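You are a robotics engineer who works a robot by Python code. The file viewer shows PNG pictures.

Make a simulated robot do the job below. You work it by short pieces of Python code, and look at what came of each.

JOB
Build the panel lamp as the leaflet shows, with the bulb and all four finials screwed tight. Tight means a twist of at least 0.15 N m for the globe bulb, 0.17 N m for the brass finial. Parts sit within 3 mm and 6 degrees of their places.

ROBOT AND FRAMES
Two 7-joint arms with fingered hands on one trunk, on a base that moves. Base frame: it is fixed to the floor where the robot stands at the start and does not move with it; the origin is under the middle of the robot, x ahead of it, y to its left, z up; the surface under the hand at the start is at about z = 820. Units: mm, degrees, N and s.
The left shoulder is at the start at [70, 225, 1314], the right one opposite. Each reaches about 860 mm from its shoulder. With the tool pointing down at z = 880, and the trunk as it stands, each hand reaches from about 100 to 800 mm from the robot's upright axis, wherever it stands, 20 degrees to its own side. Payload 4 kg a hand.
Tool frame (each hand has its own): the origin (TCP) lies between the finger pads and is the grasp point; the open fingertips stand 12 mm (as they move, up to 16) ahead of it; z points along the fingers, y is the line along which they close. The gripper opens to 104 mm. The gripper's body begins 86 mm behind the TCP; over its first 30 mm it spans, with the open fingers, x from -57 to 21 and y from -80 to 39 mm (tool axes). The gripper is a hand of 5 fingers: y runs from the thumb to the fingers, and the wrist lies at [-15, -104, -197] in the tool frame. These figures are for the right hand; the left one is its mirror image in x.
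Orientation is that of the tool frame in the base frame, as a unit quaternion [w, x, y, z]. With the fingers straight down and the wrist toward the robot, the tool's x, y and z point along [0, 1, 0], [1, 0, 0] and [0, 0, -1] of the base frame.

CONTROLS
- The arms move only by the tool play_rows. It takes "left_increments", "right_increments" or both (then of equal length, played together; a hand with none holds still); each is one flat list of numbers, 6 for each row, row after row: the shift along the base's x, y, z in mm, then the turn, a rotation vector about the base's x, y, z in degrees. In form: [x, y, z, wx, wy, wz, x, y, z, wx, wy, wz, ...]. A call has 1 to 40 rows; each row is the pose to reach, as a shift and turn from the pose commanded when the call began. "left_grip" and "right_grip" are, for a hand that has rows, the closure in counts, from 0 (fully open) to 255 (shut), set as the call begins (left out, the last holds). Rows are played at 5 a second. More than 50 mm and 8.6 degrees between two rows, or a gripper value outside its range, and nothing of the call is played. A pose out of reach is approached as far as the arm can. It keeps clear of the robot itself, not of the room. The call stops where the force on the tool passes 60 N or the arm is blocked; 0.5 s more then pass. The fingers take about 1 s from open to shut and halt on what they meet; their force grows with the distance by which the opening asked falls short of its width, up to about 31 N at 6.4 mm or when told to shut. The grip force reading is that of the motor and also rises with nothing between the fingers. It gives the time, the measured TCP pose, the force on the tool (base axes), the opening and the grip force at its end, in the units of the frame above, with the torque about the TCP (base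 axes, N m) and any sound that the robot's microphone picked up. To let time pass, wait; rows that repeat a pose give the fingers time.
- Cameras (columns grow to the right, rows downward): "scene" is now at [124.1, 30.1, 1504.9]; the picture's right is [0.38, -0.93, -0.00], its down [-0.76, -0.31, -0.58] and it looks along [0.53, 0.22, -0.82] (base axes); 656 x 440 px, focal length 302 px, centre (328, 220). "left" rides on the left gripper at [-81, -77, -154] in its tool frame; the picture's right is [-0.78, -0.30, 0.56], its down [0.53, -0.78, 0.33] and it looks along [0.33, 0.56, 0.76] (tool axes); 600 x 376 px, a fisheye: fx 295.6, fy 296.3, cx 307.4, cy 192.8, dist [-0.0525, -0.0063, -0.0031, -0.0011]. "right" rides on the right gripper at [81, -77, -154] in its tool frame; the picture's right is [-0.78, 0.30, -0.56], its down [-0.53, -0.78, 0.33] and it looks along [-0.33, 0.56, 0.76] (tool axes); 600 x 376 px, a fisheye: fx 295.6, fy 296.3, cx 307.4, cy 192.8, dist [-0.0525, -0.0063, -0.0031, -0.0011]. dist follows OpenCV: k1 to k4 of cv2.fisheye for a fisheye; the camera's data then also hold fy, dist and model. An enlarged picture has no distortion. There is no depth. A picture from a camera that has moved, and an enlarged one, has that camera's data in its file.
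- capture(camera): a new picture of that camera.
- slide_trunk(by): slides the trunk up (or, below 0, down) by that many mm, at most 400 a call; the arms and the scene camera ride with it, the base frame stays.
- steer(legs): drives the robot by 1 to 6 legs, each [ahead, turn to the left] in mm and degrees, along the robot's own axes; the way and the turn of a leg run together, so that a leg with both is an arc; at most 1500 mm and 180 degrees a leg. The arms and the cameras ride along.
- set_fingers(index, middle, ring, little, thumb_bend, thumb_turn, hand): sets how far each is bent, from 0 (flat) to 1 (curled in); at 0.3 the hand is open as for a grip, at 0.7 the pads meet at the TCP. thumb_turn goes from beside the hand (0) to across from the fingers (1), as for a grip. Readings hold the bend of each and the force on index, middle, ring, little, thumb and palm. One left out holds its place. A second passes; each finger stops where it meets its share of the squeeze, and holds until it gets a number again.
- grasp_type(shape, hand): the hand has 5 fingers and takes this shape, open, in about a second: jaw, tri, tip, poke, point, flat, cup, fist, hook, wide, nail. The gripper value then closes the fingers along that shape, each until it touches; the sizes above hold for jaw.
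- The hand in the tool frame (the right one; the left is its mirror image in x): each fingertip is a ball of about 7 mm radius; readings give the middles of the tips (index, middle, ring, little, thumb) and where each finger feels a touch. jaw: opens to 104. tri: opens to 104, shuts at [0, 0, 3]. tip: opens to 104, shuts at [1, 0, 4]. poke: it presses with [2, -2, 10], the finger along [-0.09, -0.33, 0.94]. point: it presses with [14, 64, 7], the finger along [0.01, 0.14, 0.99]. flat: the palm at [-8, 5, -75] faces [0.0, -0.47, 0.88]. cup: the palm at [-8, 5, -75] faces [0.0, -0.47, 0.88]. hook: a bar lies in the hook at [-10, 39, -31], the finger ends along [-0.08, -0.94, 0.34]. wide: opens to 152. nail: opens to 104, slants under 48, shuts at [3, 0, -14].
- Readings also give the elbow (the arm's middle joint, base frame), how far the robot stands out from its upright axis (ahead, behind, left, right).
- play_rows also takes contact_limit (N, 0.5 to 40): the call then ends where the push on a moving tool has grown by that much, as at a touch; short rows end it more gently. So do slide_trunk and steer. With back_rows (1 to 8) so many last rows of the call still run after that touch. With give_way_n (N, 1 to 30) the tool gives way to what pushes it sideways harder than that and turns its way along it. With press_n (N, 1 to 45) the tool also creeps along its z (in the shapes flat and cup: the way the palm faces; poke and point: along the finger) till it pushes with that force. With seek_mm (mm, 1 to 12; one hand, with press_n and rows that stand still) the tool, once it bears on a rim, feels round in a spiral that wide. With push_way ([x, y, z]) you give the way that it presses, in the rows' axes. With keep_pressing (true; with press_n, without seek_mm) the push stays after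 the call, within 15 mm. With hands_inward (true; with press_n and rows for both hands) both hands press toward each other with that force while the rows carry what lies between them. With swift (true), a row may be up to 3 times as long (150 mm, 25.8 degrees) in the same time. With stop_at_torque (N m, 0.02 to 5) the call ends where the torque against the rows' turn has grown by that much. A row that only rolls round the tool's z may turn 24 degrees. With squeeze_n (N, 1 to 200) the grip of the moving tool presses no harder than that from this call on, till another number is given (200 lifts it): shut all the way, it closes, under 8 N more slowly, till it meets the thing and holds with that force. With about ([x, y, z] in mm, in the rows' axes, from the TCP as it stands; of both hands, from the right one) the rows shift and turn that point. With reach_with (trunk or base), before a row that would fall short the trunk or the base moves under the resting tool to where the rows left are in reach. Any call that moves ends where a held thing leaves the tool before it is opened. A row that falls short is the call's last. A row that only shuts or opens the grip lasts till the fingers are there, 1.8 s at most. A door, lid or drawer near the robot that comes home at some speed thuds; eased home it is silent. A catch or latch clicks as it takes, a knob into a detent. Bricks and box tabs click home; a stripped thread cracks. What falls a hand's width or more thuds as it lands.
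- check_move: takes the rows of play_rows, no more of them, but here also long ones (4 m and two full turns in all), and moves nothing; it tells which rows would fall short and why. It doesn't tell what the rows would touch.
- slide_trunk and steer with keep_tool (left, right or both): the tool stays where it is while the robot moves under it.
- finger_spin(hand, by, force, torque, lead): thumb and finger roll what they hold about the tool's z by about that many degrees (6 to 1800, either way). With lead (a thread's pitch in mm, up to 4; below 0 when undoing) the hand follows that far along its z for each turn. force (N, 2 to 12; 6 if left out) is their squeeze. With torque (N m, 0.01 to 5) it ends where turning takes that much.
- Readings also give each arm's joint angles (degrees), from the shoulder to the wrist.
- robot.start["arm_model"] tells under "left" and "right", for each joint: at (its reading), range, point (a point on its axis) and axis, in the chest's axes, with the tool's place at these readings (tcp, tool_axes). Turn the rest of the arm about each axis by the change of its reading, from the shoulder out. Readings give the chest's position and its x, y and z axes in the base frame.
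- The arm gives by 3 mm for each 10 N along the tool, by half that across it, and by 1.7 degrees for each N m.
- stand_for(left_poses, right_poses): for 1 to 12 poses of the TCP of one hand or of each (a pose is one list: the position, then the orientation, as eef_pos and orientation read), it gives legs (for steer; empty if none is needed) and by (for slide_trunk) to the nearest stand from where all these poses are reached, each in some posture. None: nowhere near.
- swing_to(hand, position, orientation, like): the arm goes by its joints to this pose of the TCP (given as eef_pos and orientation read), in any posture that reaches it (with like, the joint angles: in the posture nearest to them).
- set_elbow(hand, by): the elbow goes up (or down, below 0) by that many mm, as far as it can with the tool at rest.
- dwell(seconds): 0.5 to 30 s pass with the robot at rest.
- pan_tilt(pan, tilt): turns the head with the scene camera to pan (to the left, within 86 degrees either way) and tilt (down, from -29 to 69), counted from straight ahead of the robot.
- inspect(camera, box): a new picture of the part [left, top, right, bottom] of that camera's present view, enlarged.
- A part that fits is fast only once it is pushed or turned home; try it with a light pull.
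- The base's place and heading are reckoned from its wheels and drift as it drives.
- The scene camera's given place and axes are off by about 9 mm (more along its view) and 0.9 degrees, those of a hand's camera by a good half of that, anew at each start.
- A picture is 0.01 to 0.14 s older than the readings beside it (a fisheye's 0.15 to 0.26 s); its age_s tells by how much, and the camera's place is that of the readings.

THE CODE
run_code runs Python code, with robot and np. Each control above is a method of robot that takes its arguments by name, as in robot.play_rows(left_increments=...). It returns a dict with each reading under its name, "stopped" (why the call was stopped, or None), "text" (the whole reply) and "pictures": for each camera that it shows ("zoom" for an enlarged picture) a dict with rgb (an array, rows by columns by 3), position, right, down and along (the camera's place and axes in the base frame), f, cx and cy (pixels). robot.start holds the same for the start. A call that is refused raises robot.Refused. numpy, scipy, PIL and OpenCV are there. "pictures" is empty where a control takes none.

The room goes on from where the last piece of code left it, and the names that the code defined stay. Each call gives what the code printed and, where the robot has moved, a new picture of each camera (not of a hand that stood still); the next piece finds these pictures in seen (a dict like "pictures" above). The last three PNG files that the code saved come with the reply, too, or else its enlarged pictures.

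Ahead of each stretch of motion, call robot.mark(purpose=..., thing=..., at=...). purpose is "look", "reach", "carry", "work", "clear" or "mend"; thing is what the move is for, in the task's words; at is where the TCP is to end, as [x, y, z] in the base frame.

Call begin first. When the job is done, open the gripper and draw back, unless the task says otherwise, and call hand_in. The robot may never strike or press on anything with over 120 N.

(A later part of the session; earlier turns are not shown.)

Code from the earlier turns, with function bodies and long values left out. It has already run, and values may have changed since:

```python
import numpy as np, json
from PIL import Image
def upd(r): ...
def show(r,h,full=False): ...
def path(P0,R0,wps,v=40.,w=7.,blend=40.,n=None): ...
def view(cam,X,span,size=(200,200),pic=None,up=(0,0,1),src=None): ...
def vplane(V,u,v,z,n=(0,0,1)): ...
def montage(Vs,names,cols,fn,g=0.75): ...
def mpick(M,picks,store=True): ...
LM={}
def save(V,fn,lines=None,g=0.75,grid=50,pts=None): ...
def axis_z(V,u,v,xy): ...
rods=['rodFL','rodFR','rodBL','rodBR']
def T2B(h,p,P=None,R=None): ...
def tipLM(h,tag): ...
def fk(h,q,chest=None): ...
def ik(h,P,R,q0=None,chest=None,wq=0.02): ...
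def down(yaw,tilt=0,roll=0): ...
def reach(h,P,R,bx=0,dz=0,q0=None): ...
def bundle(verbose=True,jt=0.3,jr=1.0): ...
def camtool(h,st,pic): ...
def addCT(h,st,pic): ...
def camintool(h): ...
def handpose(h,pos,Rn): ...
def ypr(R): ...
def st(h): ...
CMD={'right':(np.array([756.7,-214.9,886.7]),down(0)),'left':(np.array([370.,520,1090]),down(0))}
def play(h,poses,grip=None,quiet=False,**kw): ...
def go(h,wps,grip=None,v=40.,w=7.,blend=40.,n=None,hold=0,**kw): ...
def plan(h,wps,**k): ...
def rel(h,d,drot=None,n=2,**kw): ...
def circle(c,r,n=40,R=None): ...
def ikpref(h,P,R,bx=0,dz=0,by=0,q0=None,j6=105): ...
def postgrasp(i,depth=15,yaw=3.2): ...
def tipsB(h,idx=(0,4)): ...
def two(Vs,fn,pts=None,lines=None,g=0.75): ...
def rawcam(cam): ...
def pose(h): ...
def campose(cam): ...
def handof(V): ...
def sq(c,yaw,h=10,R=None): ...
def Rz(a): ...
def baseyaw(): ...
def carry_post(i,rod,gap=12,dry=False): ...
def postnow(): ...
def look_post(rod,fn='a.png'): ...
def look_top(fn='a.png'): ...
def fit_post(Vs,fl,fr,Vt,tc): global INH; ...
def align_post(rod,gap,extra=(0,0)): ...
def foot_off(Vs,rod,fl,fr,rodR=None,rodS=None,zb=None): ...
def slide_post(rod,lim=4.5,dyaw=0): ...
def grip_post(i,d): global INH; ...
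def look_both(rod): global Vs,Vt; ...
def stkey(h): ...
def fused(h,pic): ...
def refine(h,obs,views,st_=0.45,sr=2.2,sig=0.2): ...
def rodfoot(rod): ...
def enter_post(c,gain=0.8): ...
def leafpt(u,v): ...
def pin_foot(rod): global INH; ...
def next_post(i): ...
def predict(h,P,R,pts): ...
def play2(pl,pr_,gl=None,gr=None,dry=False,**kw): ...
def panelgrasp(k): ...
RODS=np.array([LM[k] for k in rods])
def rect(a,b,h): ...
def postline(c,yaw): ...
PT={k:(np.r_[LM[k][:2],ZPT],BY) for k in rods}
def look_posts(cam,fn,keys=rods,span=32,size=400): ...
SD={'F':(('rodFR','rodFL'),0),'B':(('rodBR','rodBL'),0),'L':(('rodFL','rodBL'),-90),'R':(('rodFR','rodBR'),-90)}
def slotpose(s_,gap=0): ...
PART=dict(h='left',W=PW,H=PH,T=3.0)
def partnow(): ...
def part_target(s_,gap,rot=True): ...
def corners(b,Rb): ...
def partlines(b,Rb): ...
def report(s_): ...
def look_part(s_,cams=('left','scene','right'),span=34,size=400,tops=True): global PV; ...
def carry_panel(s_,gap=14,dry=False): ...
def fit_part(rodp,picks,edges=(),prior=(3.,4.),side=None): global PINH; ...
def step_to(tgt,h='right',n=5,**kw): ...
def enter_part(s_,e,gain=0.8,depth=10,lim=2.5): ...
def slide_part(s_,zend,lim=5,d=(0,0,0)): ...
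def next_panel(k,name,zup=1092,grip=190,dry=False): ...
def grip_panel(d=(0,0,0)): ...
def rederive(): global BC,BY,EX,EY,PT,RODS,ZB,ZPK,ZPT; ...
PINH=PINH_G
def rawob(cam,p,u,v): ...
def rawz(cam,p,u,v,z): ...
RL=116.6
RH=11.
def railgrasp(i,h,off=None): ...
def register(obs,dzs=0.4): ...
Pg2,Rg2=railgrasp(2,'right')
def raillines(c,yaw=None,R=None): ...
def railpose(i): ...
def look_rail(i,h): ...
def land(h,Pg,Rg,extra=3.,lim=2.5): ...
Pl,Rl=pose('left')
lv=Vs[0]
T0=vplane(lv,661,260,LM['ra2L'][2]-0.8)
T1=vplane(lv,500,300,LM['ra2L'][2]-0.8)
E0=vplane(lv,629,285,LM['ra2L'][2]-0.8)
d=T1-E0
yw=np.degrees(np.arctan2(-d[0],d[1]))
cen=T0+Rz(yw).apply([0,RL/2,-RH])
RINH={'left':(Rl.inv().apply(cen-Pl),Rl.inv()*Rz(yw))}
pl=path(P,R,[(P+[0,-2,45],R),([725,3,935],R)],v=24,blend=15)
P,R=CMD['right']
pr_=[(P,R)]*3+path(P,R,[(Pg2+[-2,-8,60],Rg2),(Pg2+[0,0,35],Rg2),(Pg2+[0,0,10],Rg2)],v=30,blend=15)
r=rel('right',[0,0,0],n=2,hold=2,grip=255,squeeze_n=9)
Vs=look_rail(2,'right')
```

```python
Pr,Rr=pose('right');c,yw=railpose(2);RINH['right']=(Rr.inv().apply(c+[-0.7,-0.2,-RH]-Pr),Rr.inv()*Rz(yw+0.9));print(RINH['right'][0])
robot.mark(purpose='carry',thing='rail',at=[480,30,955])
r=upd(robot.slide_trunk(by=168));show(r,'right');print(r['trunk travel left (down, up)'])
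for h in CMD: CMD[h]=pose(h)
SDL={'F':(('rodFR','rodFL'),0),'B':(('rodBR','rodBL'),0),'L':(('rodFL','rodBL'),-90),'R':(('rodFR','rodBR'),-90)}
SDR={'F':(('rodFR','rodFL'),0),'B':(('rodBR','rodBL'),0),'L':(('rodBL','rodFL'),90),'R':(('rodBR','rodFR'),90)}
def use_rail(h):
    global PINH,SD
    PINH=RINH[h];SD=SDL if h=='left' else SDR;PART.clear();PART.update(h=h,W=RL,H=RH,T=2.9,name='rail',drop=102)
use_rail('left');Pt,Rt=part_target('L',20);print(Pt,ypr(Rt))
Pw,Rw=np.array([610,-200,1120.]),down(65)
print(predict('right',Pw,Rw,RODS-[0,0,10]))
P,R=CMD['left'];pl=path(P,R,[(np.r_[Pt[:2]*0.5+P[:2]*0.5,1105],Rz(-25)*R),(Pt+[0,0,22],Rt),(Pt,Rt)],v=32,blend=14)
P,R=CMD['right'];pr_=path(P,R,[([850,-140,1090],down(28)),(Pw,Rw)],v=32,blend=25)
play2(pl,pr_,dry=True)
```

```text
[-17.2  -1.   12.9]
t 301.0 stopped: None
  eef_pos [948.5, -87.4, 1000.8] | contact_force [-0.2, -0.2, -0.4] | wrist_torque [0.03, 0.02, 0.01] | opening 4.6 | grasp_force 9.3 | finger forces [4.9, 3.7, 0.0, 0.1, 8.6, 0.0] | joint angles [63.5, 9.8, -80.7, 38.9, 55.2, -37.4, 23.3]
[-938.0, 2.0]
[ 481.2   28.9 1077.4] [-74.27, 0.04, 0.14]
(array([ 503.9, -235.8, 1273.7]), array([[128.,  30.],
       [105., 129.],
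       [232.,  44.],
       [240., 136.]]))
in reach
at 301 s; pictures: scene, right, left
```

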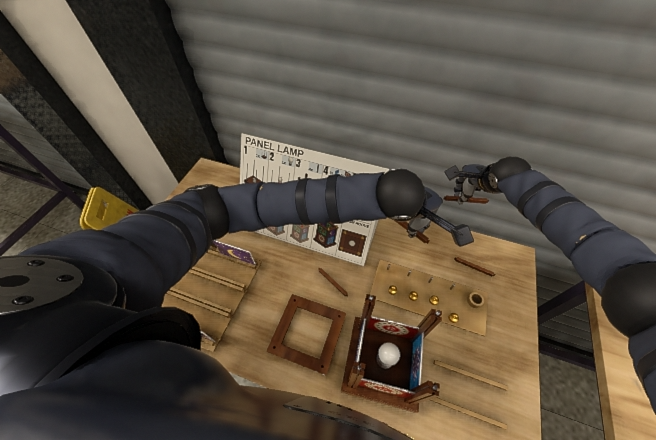

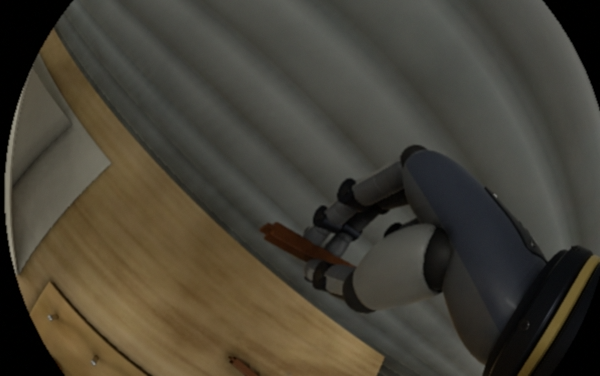

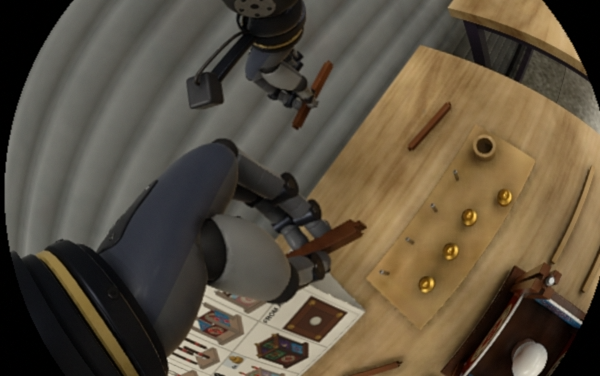

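```python
import inspect as _i
print(len(pl),len(pr_), pl[-1][0], pr_[-1][0])
print(pose('left')[0],pose('right')[0])
print(PART)
```

```text
11 14 [ 481.2   28.9 1077.4] [ 610. -200. 1120.]
[ 724.7    4.1 1103.1] [ 948.9  -87.4 1001.2]
{'h': 'left', 'W': 116.6, 'H': 11.0, 'T': 2.9, 'name': 'rail', 'drop': 102}
at 301 s; pictures: none, as the robot has not moved
```

```python
robot.mark(purpose='carry',thing='rail',at=[float(x) for x in pl[-1][0]])
r=play2(pl,pr_)
look_part('L')
```

```text
in reach
t 304.3 stopped: None
  eef_pos [481.5, 28.8, 1077.7] | contact_force [-0.3, -0.2, 0.1] | wrist_torque [0.01, -0.03, -0.02] | opening 5.0 | grasp_force 9.0 | finger forces [5.1, 3.8, 0.0, 0.0, 8.8, 0.0] | joint angles [39.1, 44.6, -82.7, 140.0, 33.9, -61.8, 17.6]
   ["left joints allow a turn about the tool's z of: [230.0, -30.0]", "right joints allow a turn about the tool's z of: [140.0, -190.0]"]
  pose left [ 480.8   28.8 1077.9] yaw,tilt,roll [-74.13, -0.04, 0.03] tips [[-9.1, 8.4, 4.4], [9.2, 9.2, 3.3], [-0.2, -11.7, 2.9]]
t 304.3 stopped: None
  eef_pos [608.0, -200.7, 1120.9] | contact_force [-0.6, -0.1, -0.6] | wrist_torque [0.0, 0.01, 0.04] | opening 4.6 | grasp_force 9.3 | finger forces [4.9, 3.7, 0.0, 0.0, 8.5, 0.1] | joint angles [61.5, 74.1, -84.3, 127.1, 79.8, -41.7, -15.4]
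   ["left joints allow a turn about the tool's z of: [230.0, -30.0]", "right joints allow a turn about the tool's z of: [140.0, -190.0]"]
  pose right [ 608.6 -200.5 1120.4] yaw,tilt,roll [65.28, -0.25, 0.04] tips [[8.5, 8.2, 3.5], [-9.1, 9.2, 4.1], [0.1, -12.2, 2.1]]
  ends (across, along, height): [  0.2 -58.7  20.6] [-0.1 57.9 20.4] yaw,pitch,roll [ 0.1  0.1 -0.1]
at 304 s; pictures: scene, right, left, a.png, b.png
```

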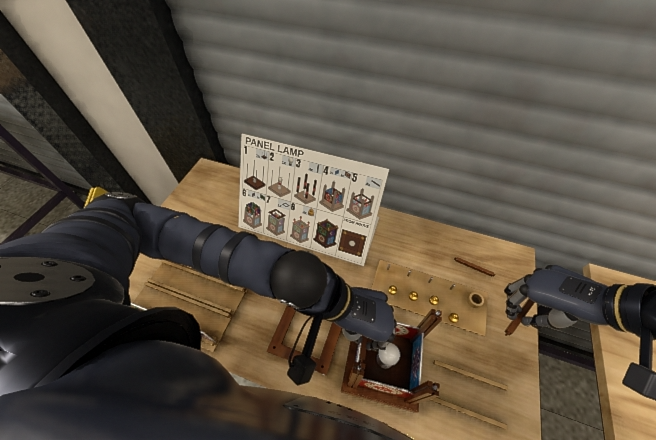

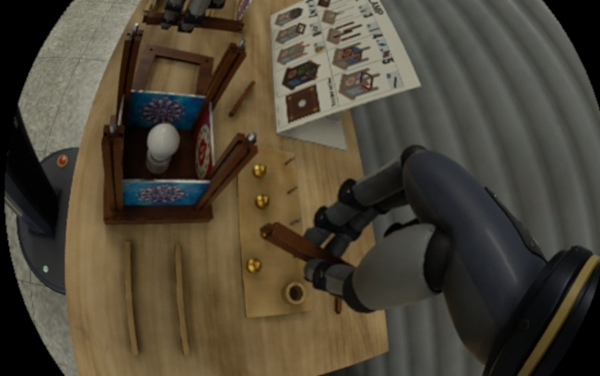

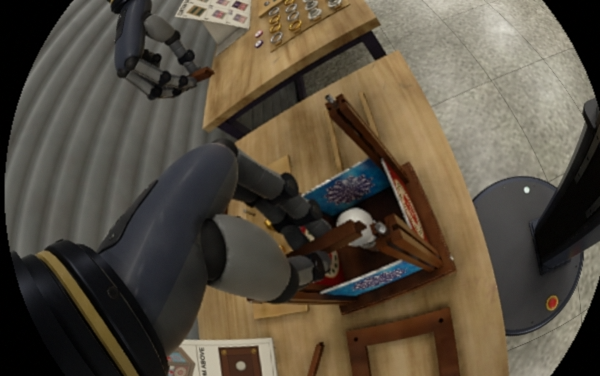

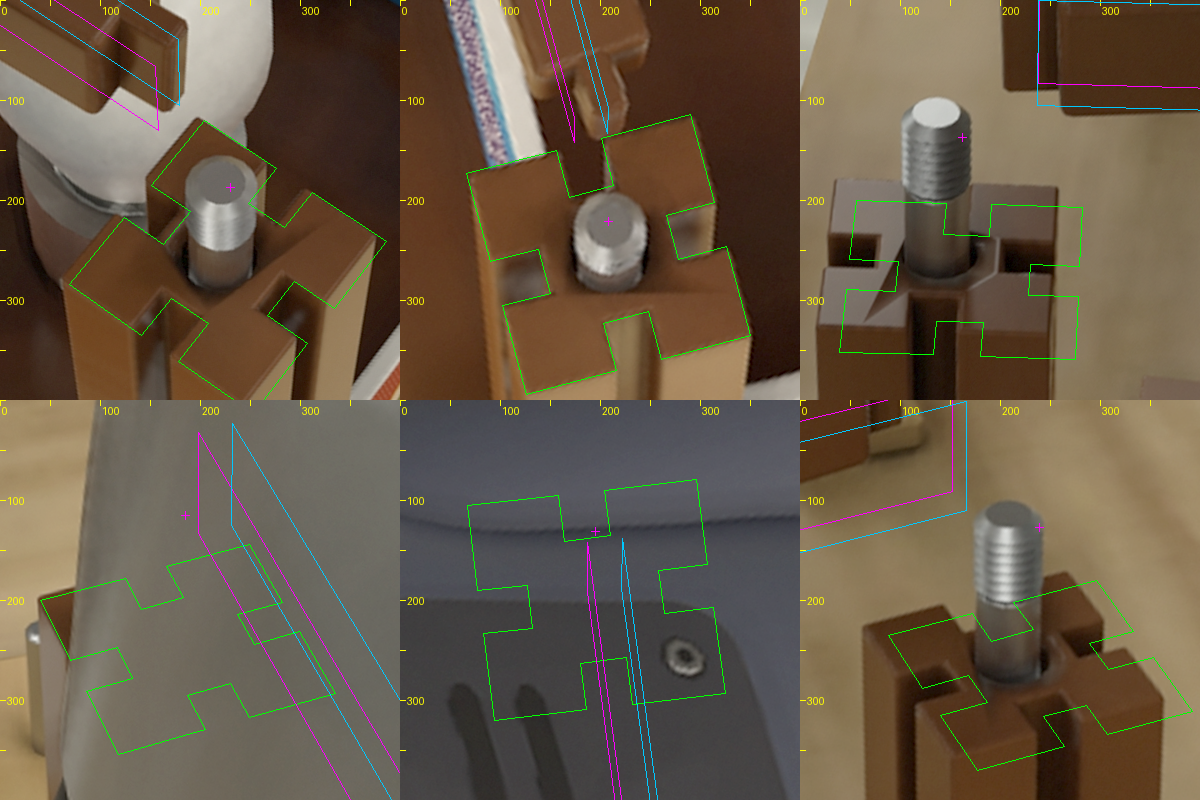

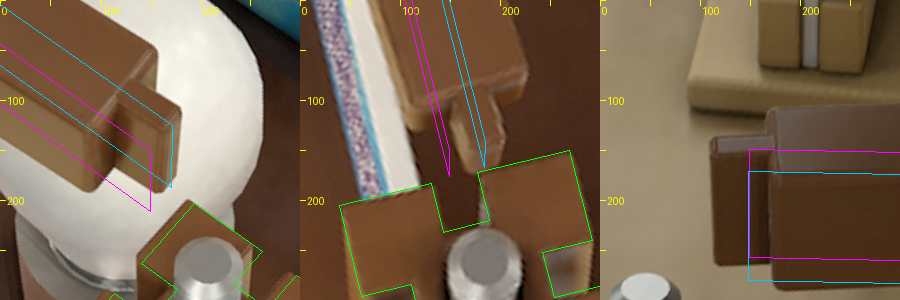

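```python
def corners(b,Rb):
    W,H,T=PART['W']/2,PART['H'],PART['T']/2
    c={(e,f,t):b+Rb.apply([T*(1 if f=='b' else -1),W*(1 if e else -1),H*t]) for e in(0,1) for f in 'fb' for t in (0,1)}
    if PART['name']=='rail': c.update({(e,f,t):b+Rb.apply([4.5*(1 if f=='B' else -1),54*(1 if e else -1),H*t]) for e in(0,1) for f in 'FB' for t in (0,1)})
    return c
def partlines(b,Rb):
    c=corners(b,Rb);L=[]
    if PART['name']=='rail':
        for f in 'FB':
            L.append((np.array([c[0,f,1],c[0,f,0],c[1,f,0],c[1,f,1],c[0,f,1]]),(255,0,255) if f=='F' else (0,200,255)))
            for e in (0,1): L.append((np.array([c[e,f.lower(),0],c[e,f.lower(),1]]),(255,0,255) if f=='F' else (0,200,255)))
        return L
    for f in 'fb': L.append((np.array([c[0,f,1],c[0,f,0],c[1,f,0],c[1,f,1],c[0,f,1]]),(255,0,255) if f=='f' else (0,200,255)))
    return L
def look_ends(s_,tiles,span=44,size=560,g=0.6,lines=True):
    global PV
    b,Rb=partnow();c=corners(b,Rb);PV={};report(s_);Vs=[];pics={}
    for t in tiles:
        cam={'l':'left','r':'right','s':'scene'}[t[0]];e=int(t[1]);pics.setdefault(cam,campose(cam))
        rod=SD[s_][0][e];aim=LM[rod]*0.4+0.6*(c[e,'F',0]+c[e,'B',1])/2
        V=view(cam,aim,span,(size,size),pics[cam]);V['rod']=rod;PV[t]=V;Vs.append(V)
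    redraw(g,lines)
def redraw(g=0.6,lines=True):
    b,Rb=partnow();L=([postline(*PT[k]) for k in rods]+partlines(b,Rb)) if lines else None;Vs=list(PV.values());rows=[]
    for i in range(0,len(Vs),2):
        two((Vs[i:i+2]*2)[:2],'tmp2_.png',lines=L,pts=[LM[k] for k in RODK] if lines else None,g=g);rows.append(np.array(Image.open('tmp2_.png')))
    import os;os.remove('tmp2_.png');Image.fromarray(np.vstack(rows)).save('a.png')
RODK=['rodFL','rodFR','rodBL','rodBR']
look_ends('L',['l0','s0','r0','r1'])
```

```text
ends (across, along, height): [  0.2 -58.7  20.6] [-0.1 57.9 20.4] yaw,pitch,roll [ 0.1  0.1 -0.1]
at 304 s; pictures: a.png
```

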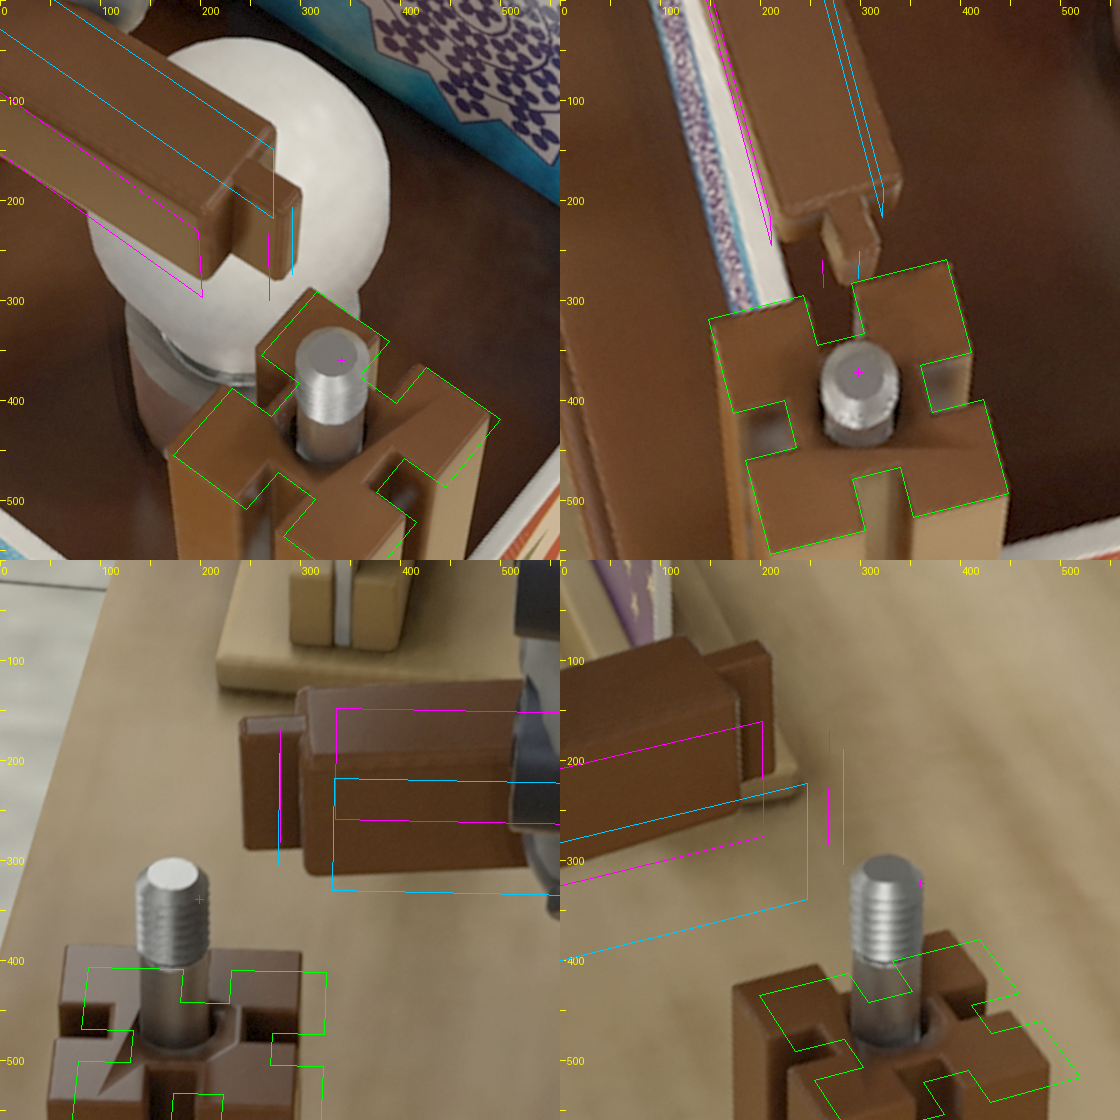

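```python
e=fit_part({'l0':(332,356),'s0':(298,371),'r0':(173,313),'r1':(328,312)},
 [('l0',200,207,(0,'F',1)),('l0',276,127,(0,'B',1)),('l0',203,283,(0,'F',0)),('l0',302,190,(0,'b',1)),
  ('s0',220,212,(0,'F',1)),('s0',343,175,(0,'B',1)),
  ('r0',299,126,(0,'F',1)),('r0',303,197,(0,'B',1)),('r0',305,317,(0,'B',0)),('r0',243,290,(0,'b',0)),
  ('r1',130,74,(1,'F',1)),('r1',181,133,(1,'B',1)),('r1',181,252,(1,'B',0)),('r1',216,213,(1,'b',0))],side='L')
redraw()
```

```text
refine left [-0.8 -0.3 -0.1 -0.1  0.1  0.1] cost 0.8
refine right [ 1.8 -1.  -0.4 -1.1 -4.8 -1. ] cost 7.9
scene shift [-0.1 -0.1 -0. ]
moved [-0.1  2.6  2.1  1.  -1.2  4. ] res [0.79, 0.19, 0.39, 0.33, 1.18, 0.81, 0.16, 0.25, 0.57, 0.66, 0.09, 0.12, 0.3, 0.04]
  ends (across, along, height): [  1.7 -58.9  21.1] [-6.7 57.4 23.8] yaw,pitch,roll [4.1 0.8 1.3]
at 304 s; pictures: a.png
```

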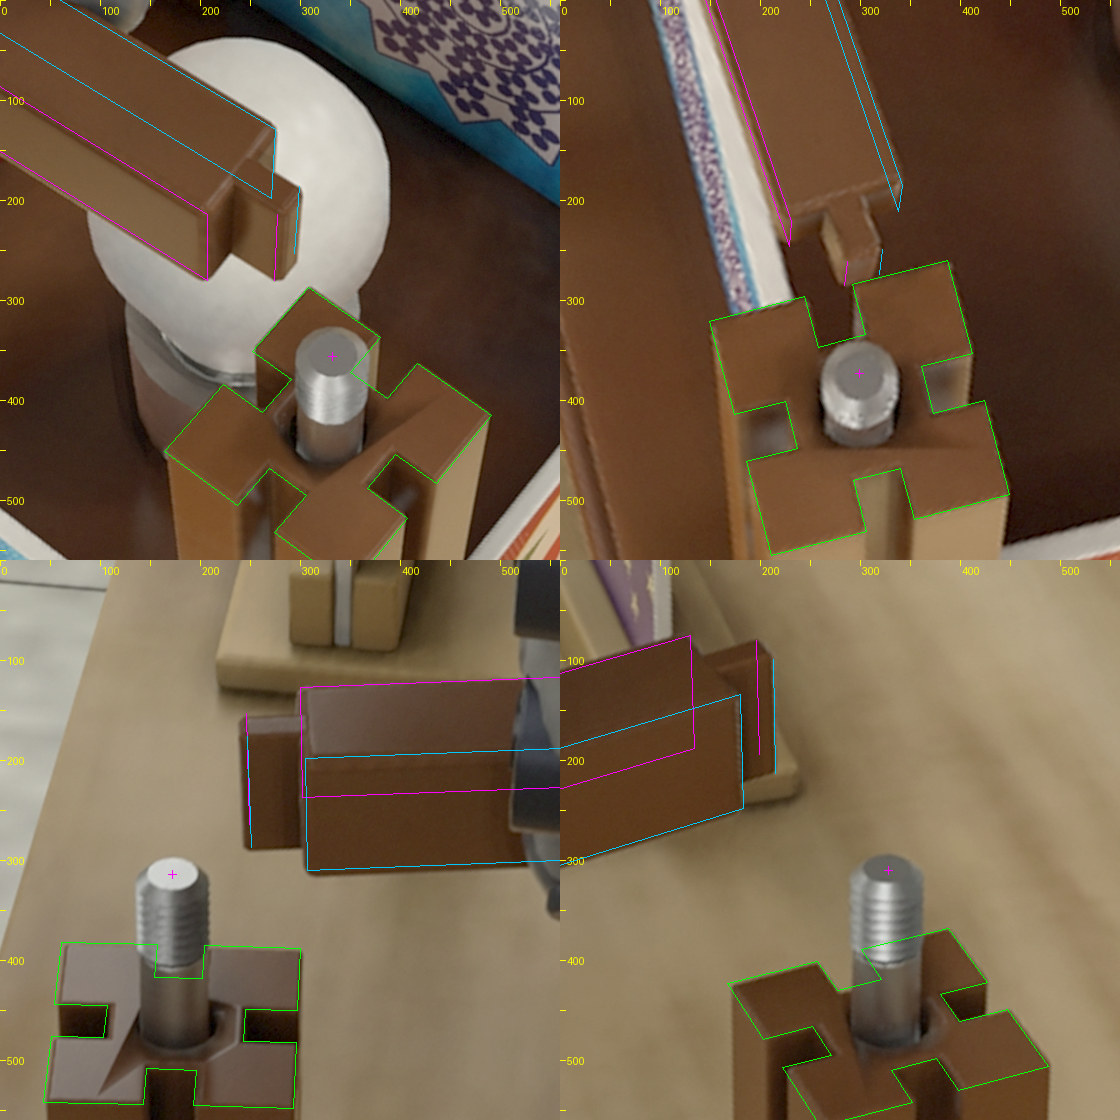

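```python
b,Rb=partnow();c=corners(b,Rb)
X=c[0,'F',1]*0.8+c[1,'B',1]*0.2
def addview(key,cam,X,span,size,like):
    V=view(cam,X,span,size);V['rod']=None;V['pos']=PV[like]['pos'];V['Rn']=PV[like]['Rn'];PV[key]=V;return V
Vs=[addview('le','left',X,70,(700,700),'l0'),addview('se','scene',X,70,(700,700),'s0')]
two(Vs,'a.png',g=0.6);two(Vs,'b.png',g=0.6,lines=partlines(b,Rb))
```

```text
at 304 s; pictures: a.png, b.png
```

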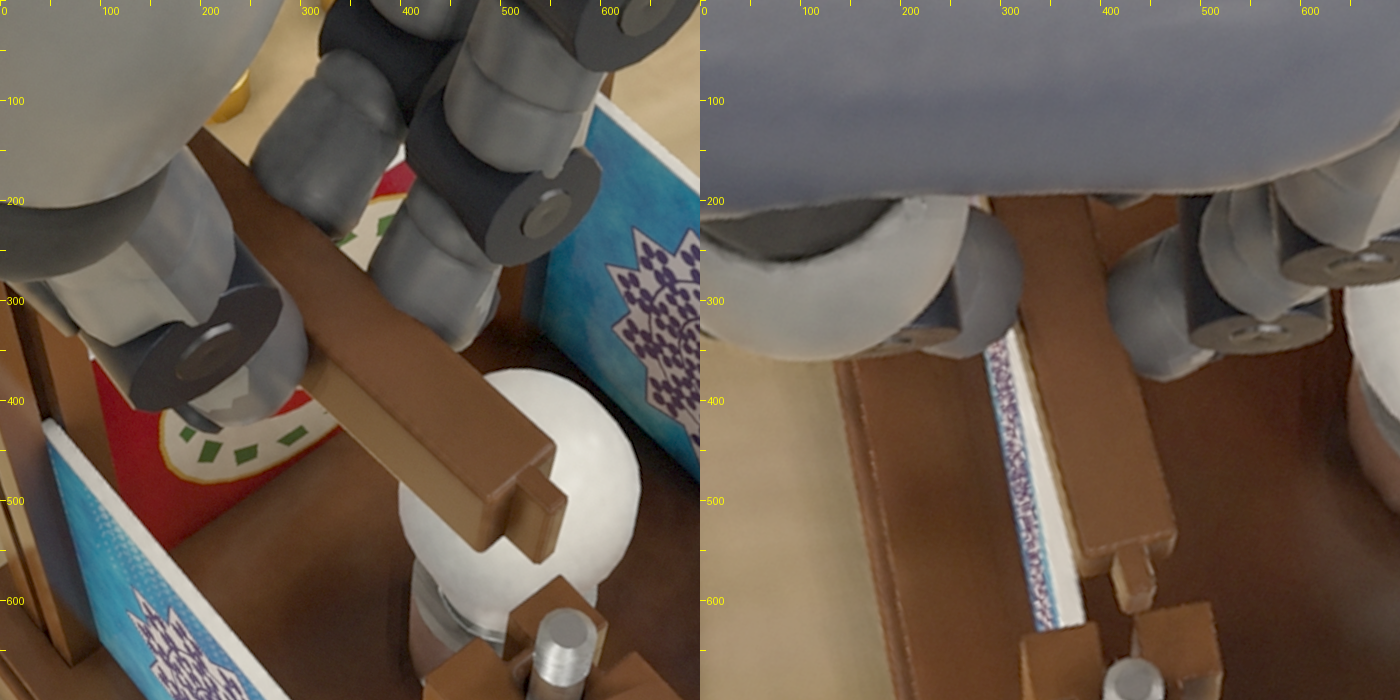

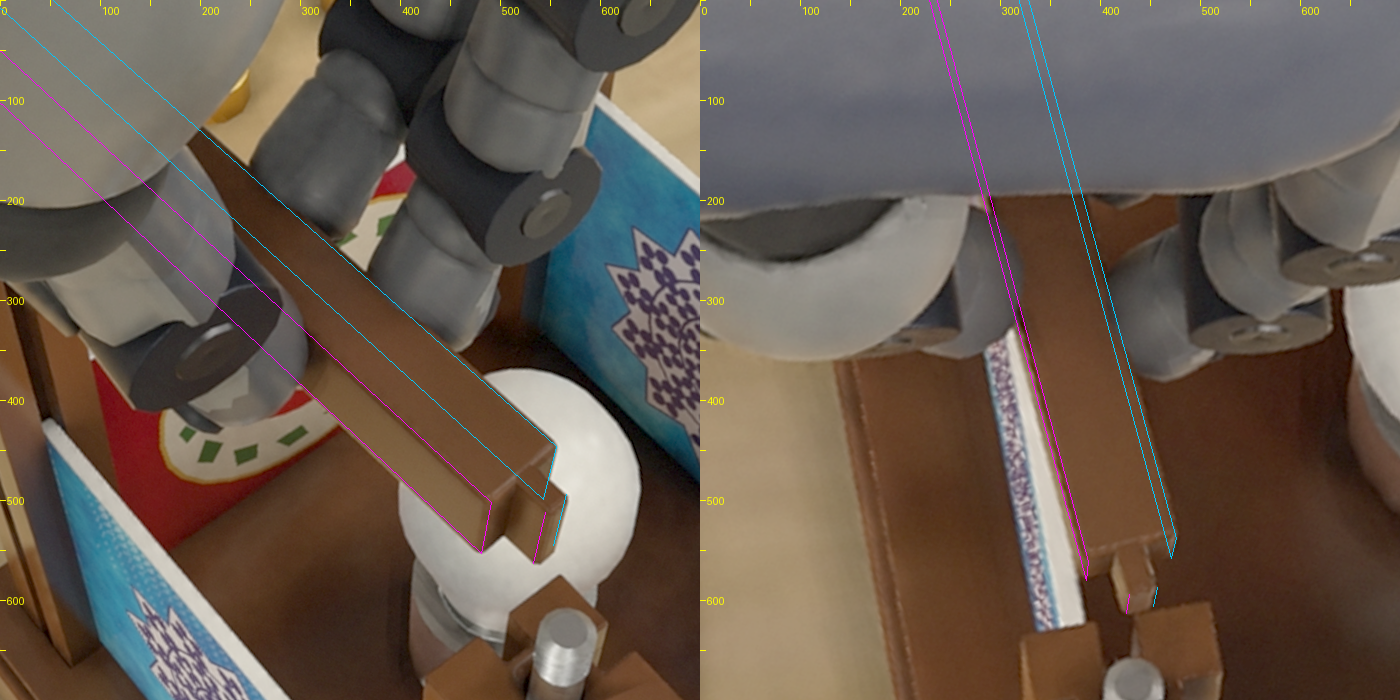

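```python
pk=[('l0',200,207,(0,'F',1)),('l0',276,127,(0,'B',1)),('l0',203,283,(0,'F',0)),('l0',302,190,(0,'b',1)),
  ('s0',222,214,(0,'F',1)),('s0',343,177,(0,'B',1)),
  ('r0',299,126,(0,'F',1)),('r0',303,197,(0,'B',1)),('r0',305,317,(0,'B',0)),('r0',243,290,(0,'b',0)),
  ('r1',130,74,(1,'F',1)),('r1',181,133,(1,'B',1)),('r1',181,252,(1,'B',0)),('r1',216,213,(1,'b',0))]
ed=[('le',205,128,(0,'B',1),(1,'B',1)),('le',303,390,(0,'F',0),(1,'F',0)),('le',400,480,(0,'F',0),(1,'F',0)),('se',388,200,(0,'B',1),(1,'B',1)),('se',450,440,(0,'B',1),(1,'B',1))]
e=fit_part({},pk,ed,side='L')
t=part_target('L',7);print(t[0],ypr(t[1]))
print(PINH[0],PINH[1].as_euler('ZYX',degrees=True))
print(tipsB('left',(0,1,2,3,4)))
```

```text
moved [-0.  -0.2  0.1  1.1  0.1 -0.2] res [0.81, 0.25, 0.27, 0.25, 1.01, 0.73, 0.09, 0.25, 0.6, 0.65, 0.13, 0.21, 0.33, 0.03, 0.38, 0.24, 0.12, 0.27, 0.01]
  ends (across, along, height): [  1.5 -58.9  21.1] [-6.5 57.4 24. ] yaw,pitch,roll [4.  1.8 1.4]
[ 482.2   28.5 1062.5] [-78.19, 1.83, -1.36]
[22.3 -1.  11. ] [  92.5   -1.8 -178.6]
[array([ 473.6,   17.8, 1073.4]), array([ 491.5,   22.1, 1074.5]), array([ 502.8,   39.3, 1143. ]), array([ 514.2,   43.3, 1148.6]), array([ 476.7,   39.6, 1074.9])]
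at 304 s; pictures: none, as the robot has not moved
```

```python
r=step_to(part_target('L',7),'left')
look_ends('L',['l0','s0','r0','r1'],span=40)
```

```text
t 305.7 stopped: None
  eef_pos [482.1, 28.8, 1063.2] | contact_force [-0.6, -0.5, -0.5] | wrist_torque [-0.01, 0.0, -0.02] | opening 4.7 | grasp_force 9.0 | finger forces [4.8, 3.7, 0.0, 0.0, 8.6, 0.0] | joint angles [40.5, 46.6, -85.2, 136.2, 38.4, -53.3, 11.1]
   ["left joints allow a turn about the tool's z of: [230.0, -40.0]"]
  pose left [ 481.7   28.6 1062.9] yaw,tilt,roll [-78.38, 1.91, -1.42] tips [[-9.4, 5.6, 4.3], [9.2, 9.2, 3.3], [-0.2, -11.7, 2.9]]
  ends (across, along, height): [ -0.7 -57.5   7. ] [-0.  59.1  7.1] yaw,pitch,roll [-0.3 -0.2  0.1]
at 306 s; pictures: scene, left, a.png
```

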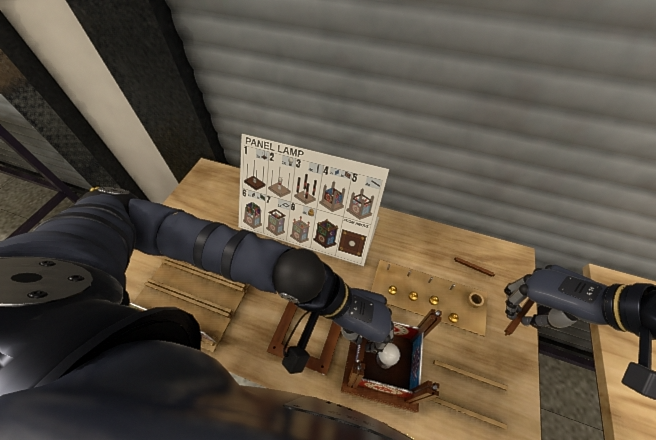

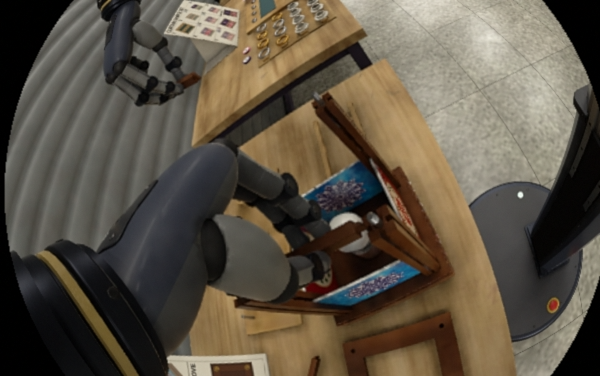

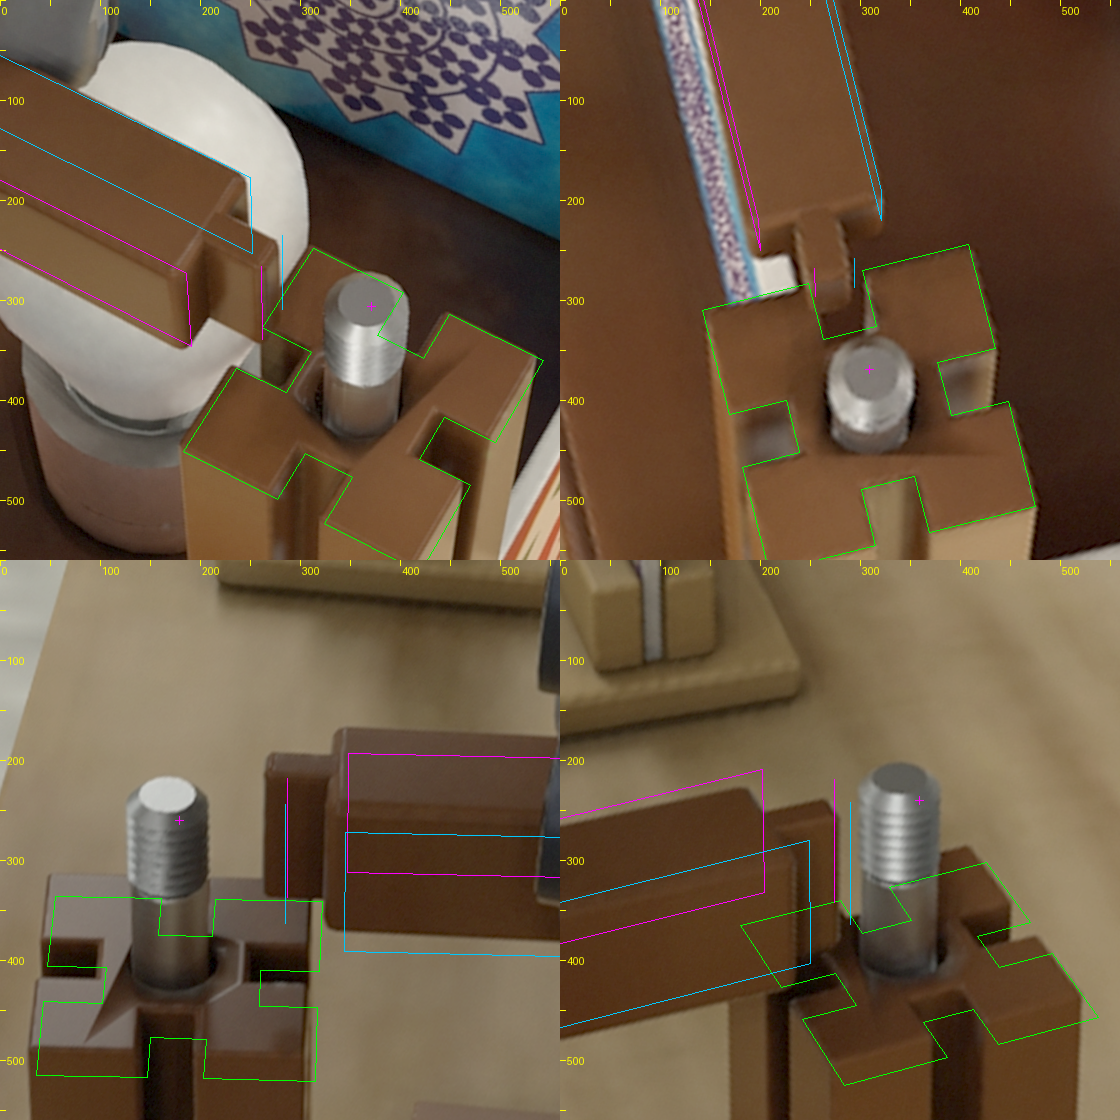

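```python
pk=[('l0',178,272,(0,'F',1)),('l0',246,176,(0,'B',1)),('l0',182,348,(0,'F',0)),('l0',279,243,(0,'b',1)),
  ('s0',190,232,(0,'F',1)),('s0',321,198,(0,'B',1)),
  ('r0',335,167,(0,'F',1)),('r0',327,243,(0,'B',1)),('r0',325,370,(0,'B',0)),('r0',264,338,(0,'b',0)),
  ('r1',190,228,(1,'F',1)),('r1',238,288,(1,'B',1)),('r1',238,415,(1,'B',0)),('r1',280,383,(1,'b',0))]
ed=[('l0',10,58,(0,'B',1),(1,'B',1)),('l0',5,256,(0,'F',0),(1,'F',0)),('s0',280,5,(0,'B',1),(1,'B',1))]
e=fit_part({'l0':(365,302),'s0':(310,368),'r0':(167,234),'r1':(339,220)},pk,ed,side='L')
redraw()
```

```text
refine left [-0.5 -0.1 -0.1  0.  -0.   0. ] cost 0.3
refine right [ 0.9 -1.2 -0.6 -1.9 -1.8 -0.7] cost 3.4
scene shift [-0.1  0.  -0. ]
moved [ 0.4 -1.  -0.6 -1.3  0.3 -1.4] res [0.3, 0.27, 0.44, 0.34, 0.52, 0.22, 0.13, 0.14, 0.25, 0.28, 0.41, 0.29, 0.19, 0.18, 0.04, 0.47, 0.39]
  ends (across, along, height): [ -0.9 -57.8   6.8] [ 2.7 58.7  5.9] yaw,pitch,roll [-1.7 -1.4 -0.4]
at 306 s; pictures: a.png
```

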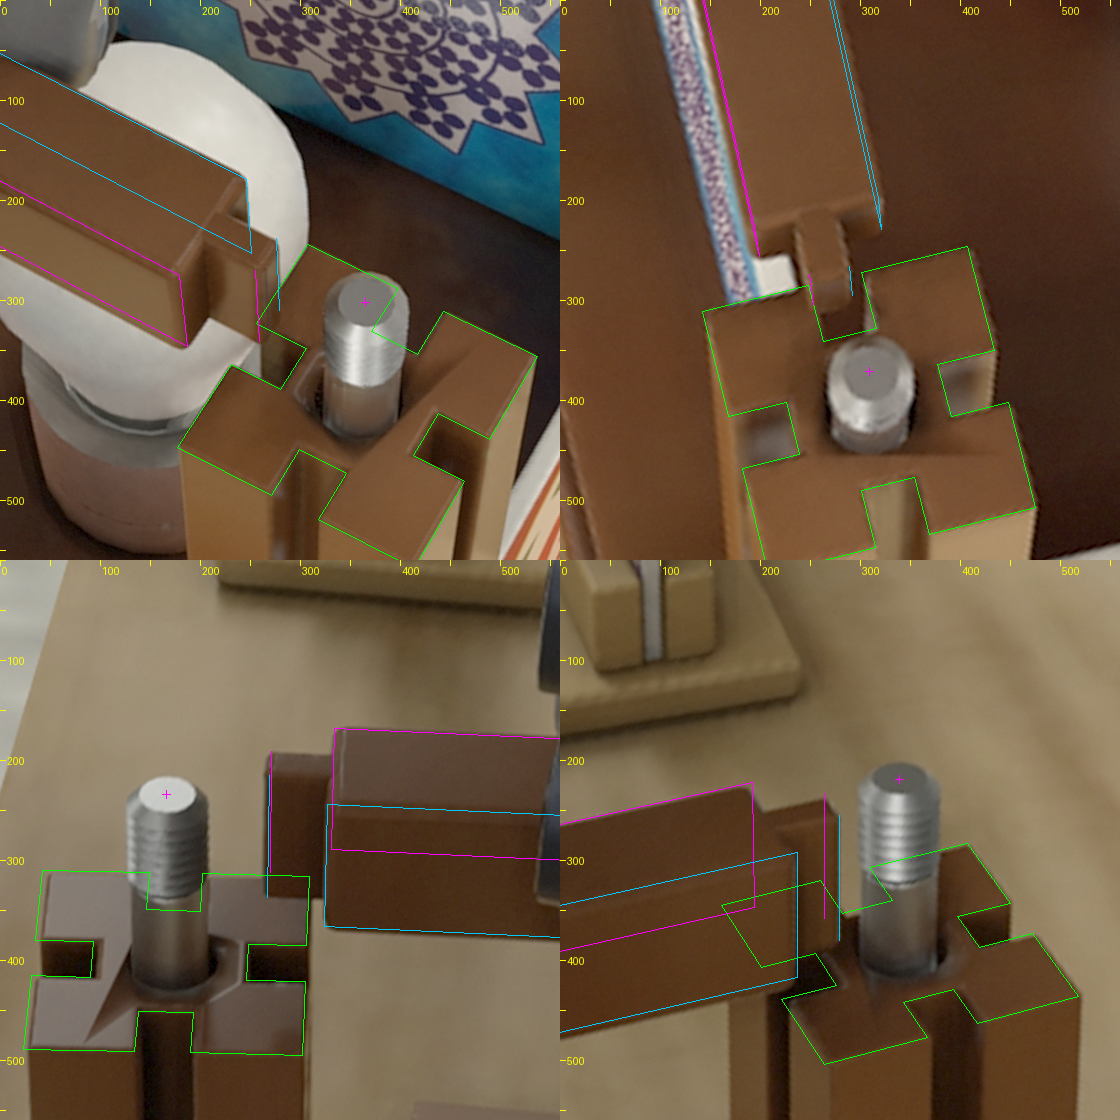

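```python
r=step_to(part_target('L',2.5,'yaw'),'left',n=4)
look_ends('L',['l0','s0','r0','r1'],span=40)
```

```text
t 306.7 stopped: None
  eef_pos [480.4, 27.0, 1059.0] | contact_force [0.1, -0.9, 0.0] | wrist_torque [0.0, -0.02, -0.05] | opening 4.7 | grasp_force 9.1 | finger forces [4.9, 3.7, 0.1, 0.1, 8.6, 0.0] | joint angles [39.0, 46.4, -84.8, 136.3, 35.9, -53.8, 13.3]
   ["left joints allow a turn about the tool's z of: [230.0, -40.0]"]
  pose left [ 480.2   27.5 1059.4] yaw,tilt,roll [-76.54, 1.88, -1.61] tips [[-9.4, 5.6, 4.3], [9.2, 9.2, 3.3], [-0.2, -11.7, 2.9]]
  ends (across, along, height): [  1.1 -59.1   3.5] [ 1.  57.5  2.3] yaw,pitch,roll [ 0.1 -1.4 -0.6]
at 307 s; pictures: scene, left, a.png
```

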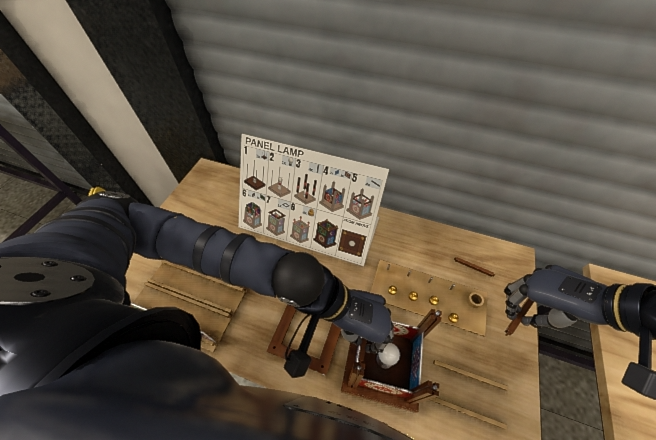

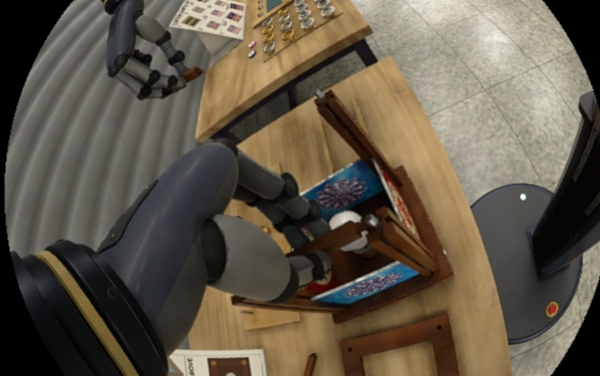

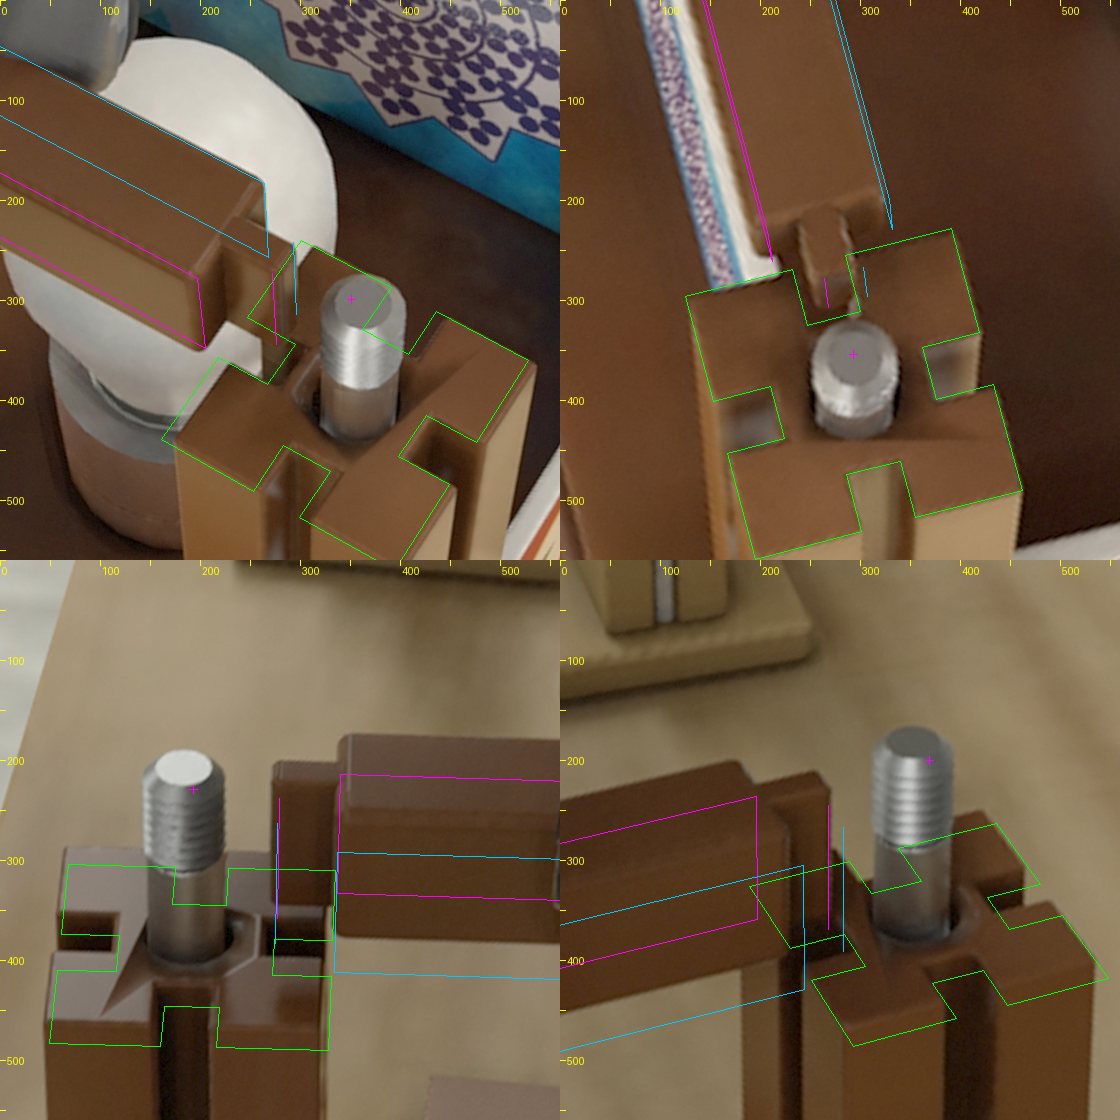

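```python
pk=[('l0',194,274,(0,'F',1)),('l0',263,179,(0,'B',1)),('l0',201,351,(0,'F',0)),('l0',295,246,(0,'b',1)),
  ('s0',194,225,(0,'F',1)),('s0',324,194,(0,'B',1)),
  ('r0',341,173,(0,'F',1)),('r0',337,250,(0,'B',1)),('r0',335,376,(0,'B',0)),('r0',273,346,(0,'b',0)),
  ('r1',180,200,(1,'F',1)),('r1',229,264,(1,'B',1)),('r1',229,392,(1,'B',0)),('r1',271,232,(1,'b',1))]
ed=[('l0',10,50,(0,'B',1),(1,'B',1)),('l0',5,244,(0,'F',0),(1,'F',0)),('s0',272,5,(0,'B',1),(1,'B',1))]
e=fit_part({'l0':(363,302),'s0':(293,354),'r0':(184,208),'r1':(353,183)},pk,ed,side='L')
```

```text
refine left [ 0.7  0.4  0.1 -0.   0.  -0.1] cost 0.7
refine right [ 0.6 -1.  -0.5 -1.7 -0.9 -0.8] cost 2.3
scene shift [-0.1 -0.1 -0. ]
moved [-0.3  0.6  0.9  0.5  0.2  0.2] res [0.26, 0.19, 0.23, 0.41, 0.21, 0.37, 0.2, 0.22, 0.24, 0.17, 0.17, 0.27, 0.06, 0.14, 0.11, 0.11, 0.28]
  ends (across, along, height): [  0.3 -58.6   4.7] [-0.2 58.   3.1] yaw,pitch,roll [ 0.3 -0.9 -0.8]
at 307 s; pictures: none, as the robot has not moved
```

```python
r=enter_part('L',e,gain=0.5,depth=12)
look_ends('L',['l0','s0','r0','r1'],span=60)
```

```text
corr [0.1 0.1 0. ] -0.14
t 308.5 stopped: None
  eef_pos [482.0, 29.0, 1043.1] | contact_force [-1.1, -0.8, 0.4] | wrist_torque [-0.02, -0.02, 0.02] | opening 4.7 | grasp_force 9.0 | finger forces [5.0, 3.6, 0.1, 0.1, 8.5, 0.1] | joint angles [37.6, 46.3, -85.6, 134.1, 34.6, -51.7, 12.2]
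   ["left joints allow a turn about the tool's z of: [230.0, -50.0]"]
  pose left [ 481.4   28.6 1043.8] yaw,tilt,roll [-76.61, 1.87, -1.56] tips [[-9.4, 5.6, 4.3], [9.2, 9.2, 3.3], [-0.2, -11.7, 2.9]]
  ends (across, along, height): [ -0.3 -57.9 -11.1] [ -0.8  58.7 -12.6] yaw,pitch,roll [ 0.2 -0.9 -0.7]
at 309 s; pictures: scene, left, a.png
```

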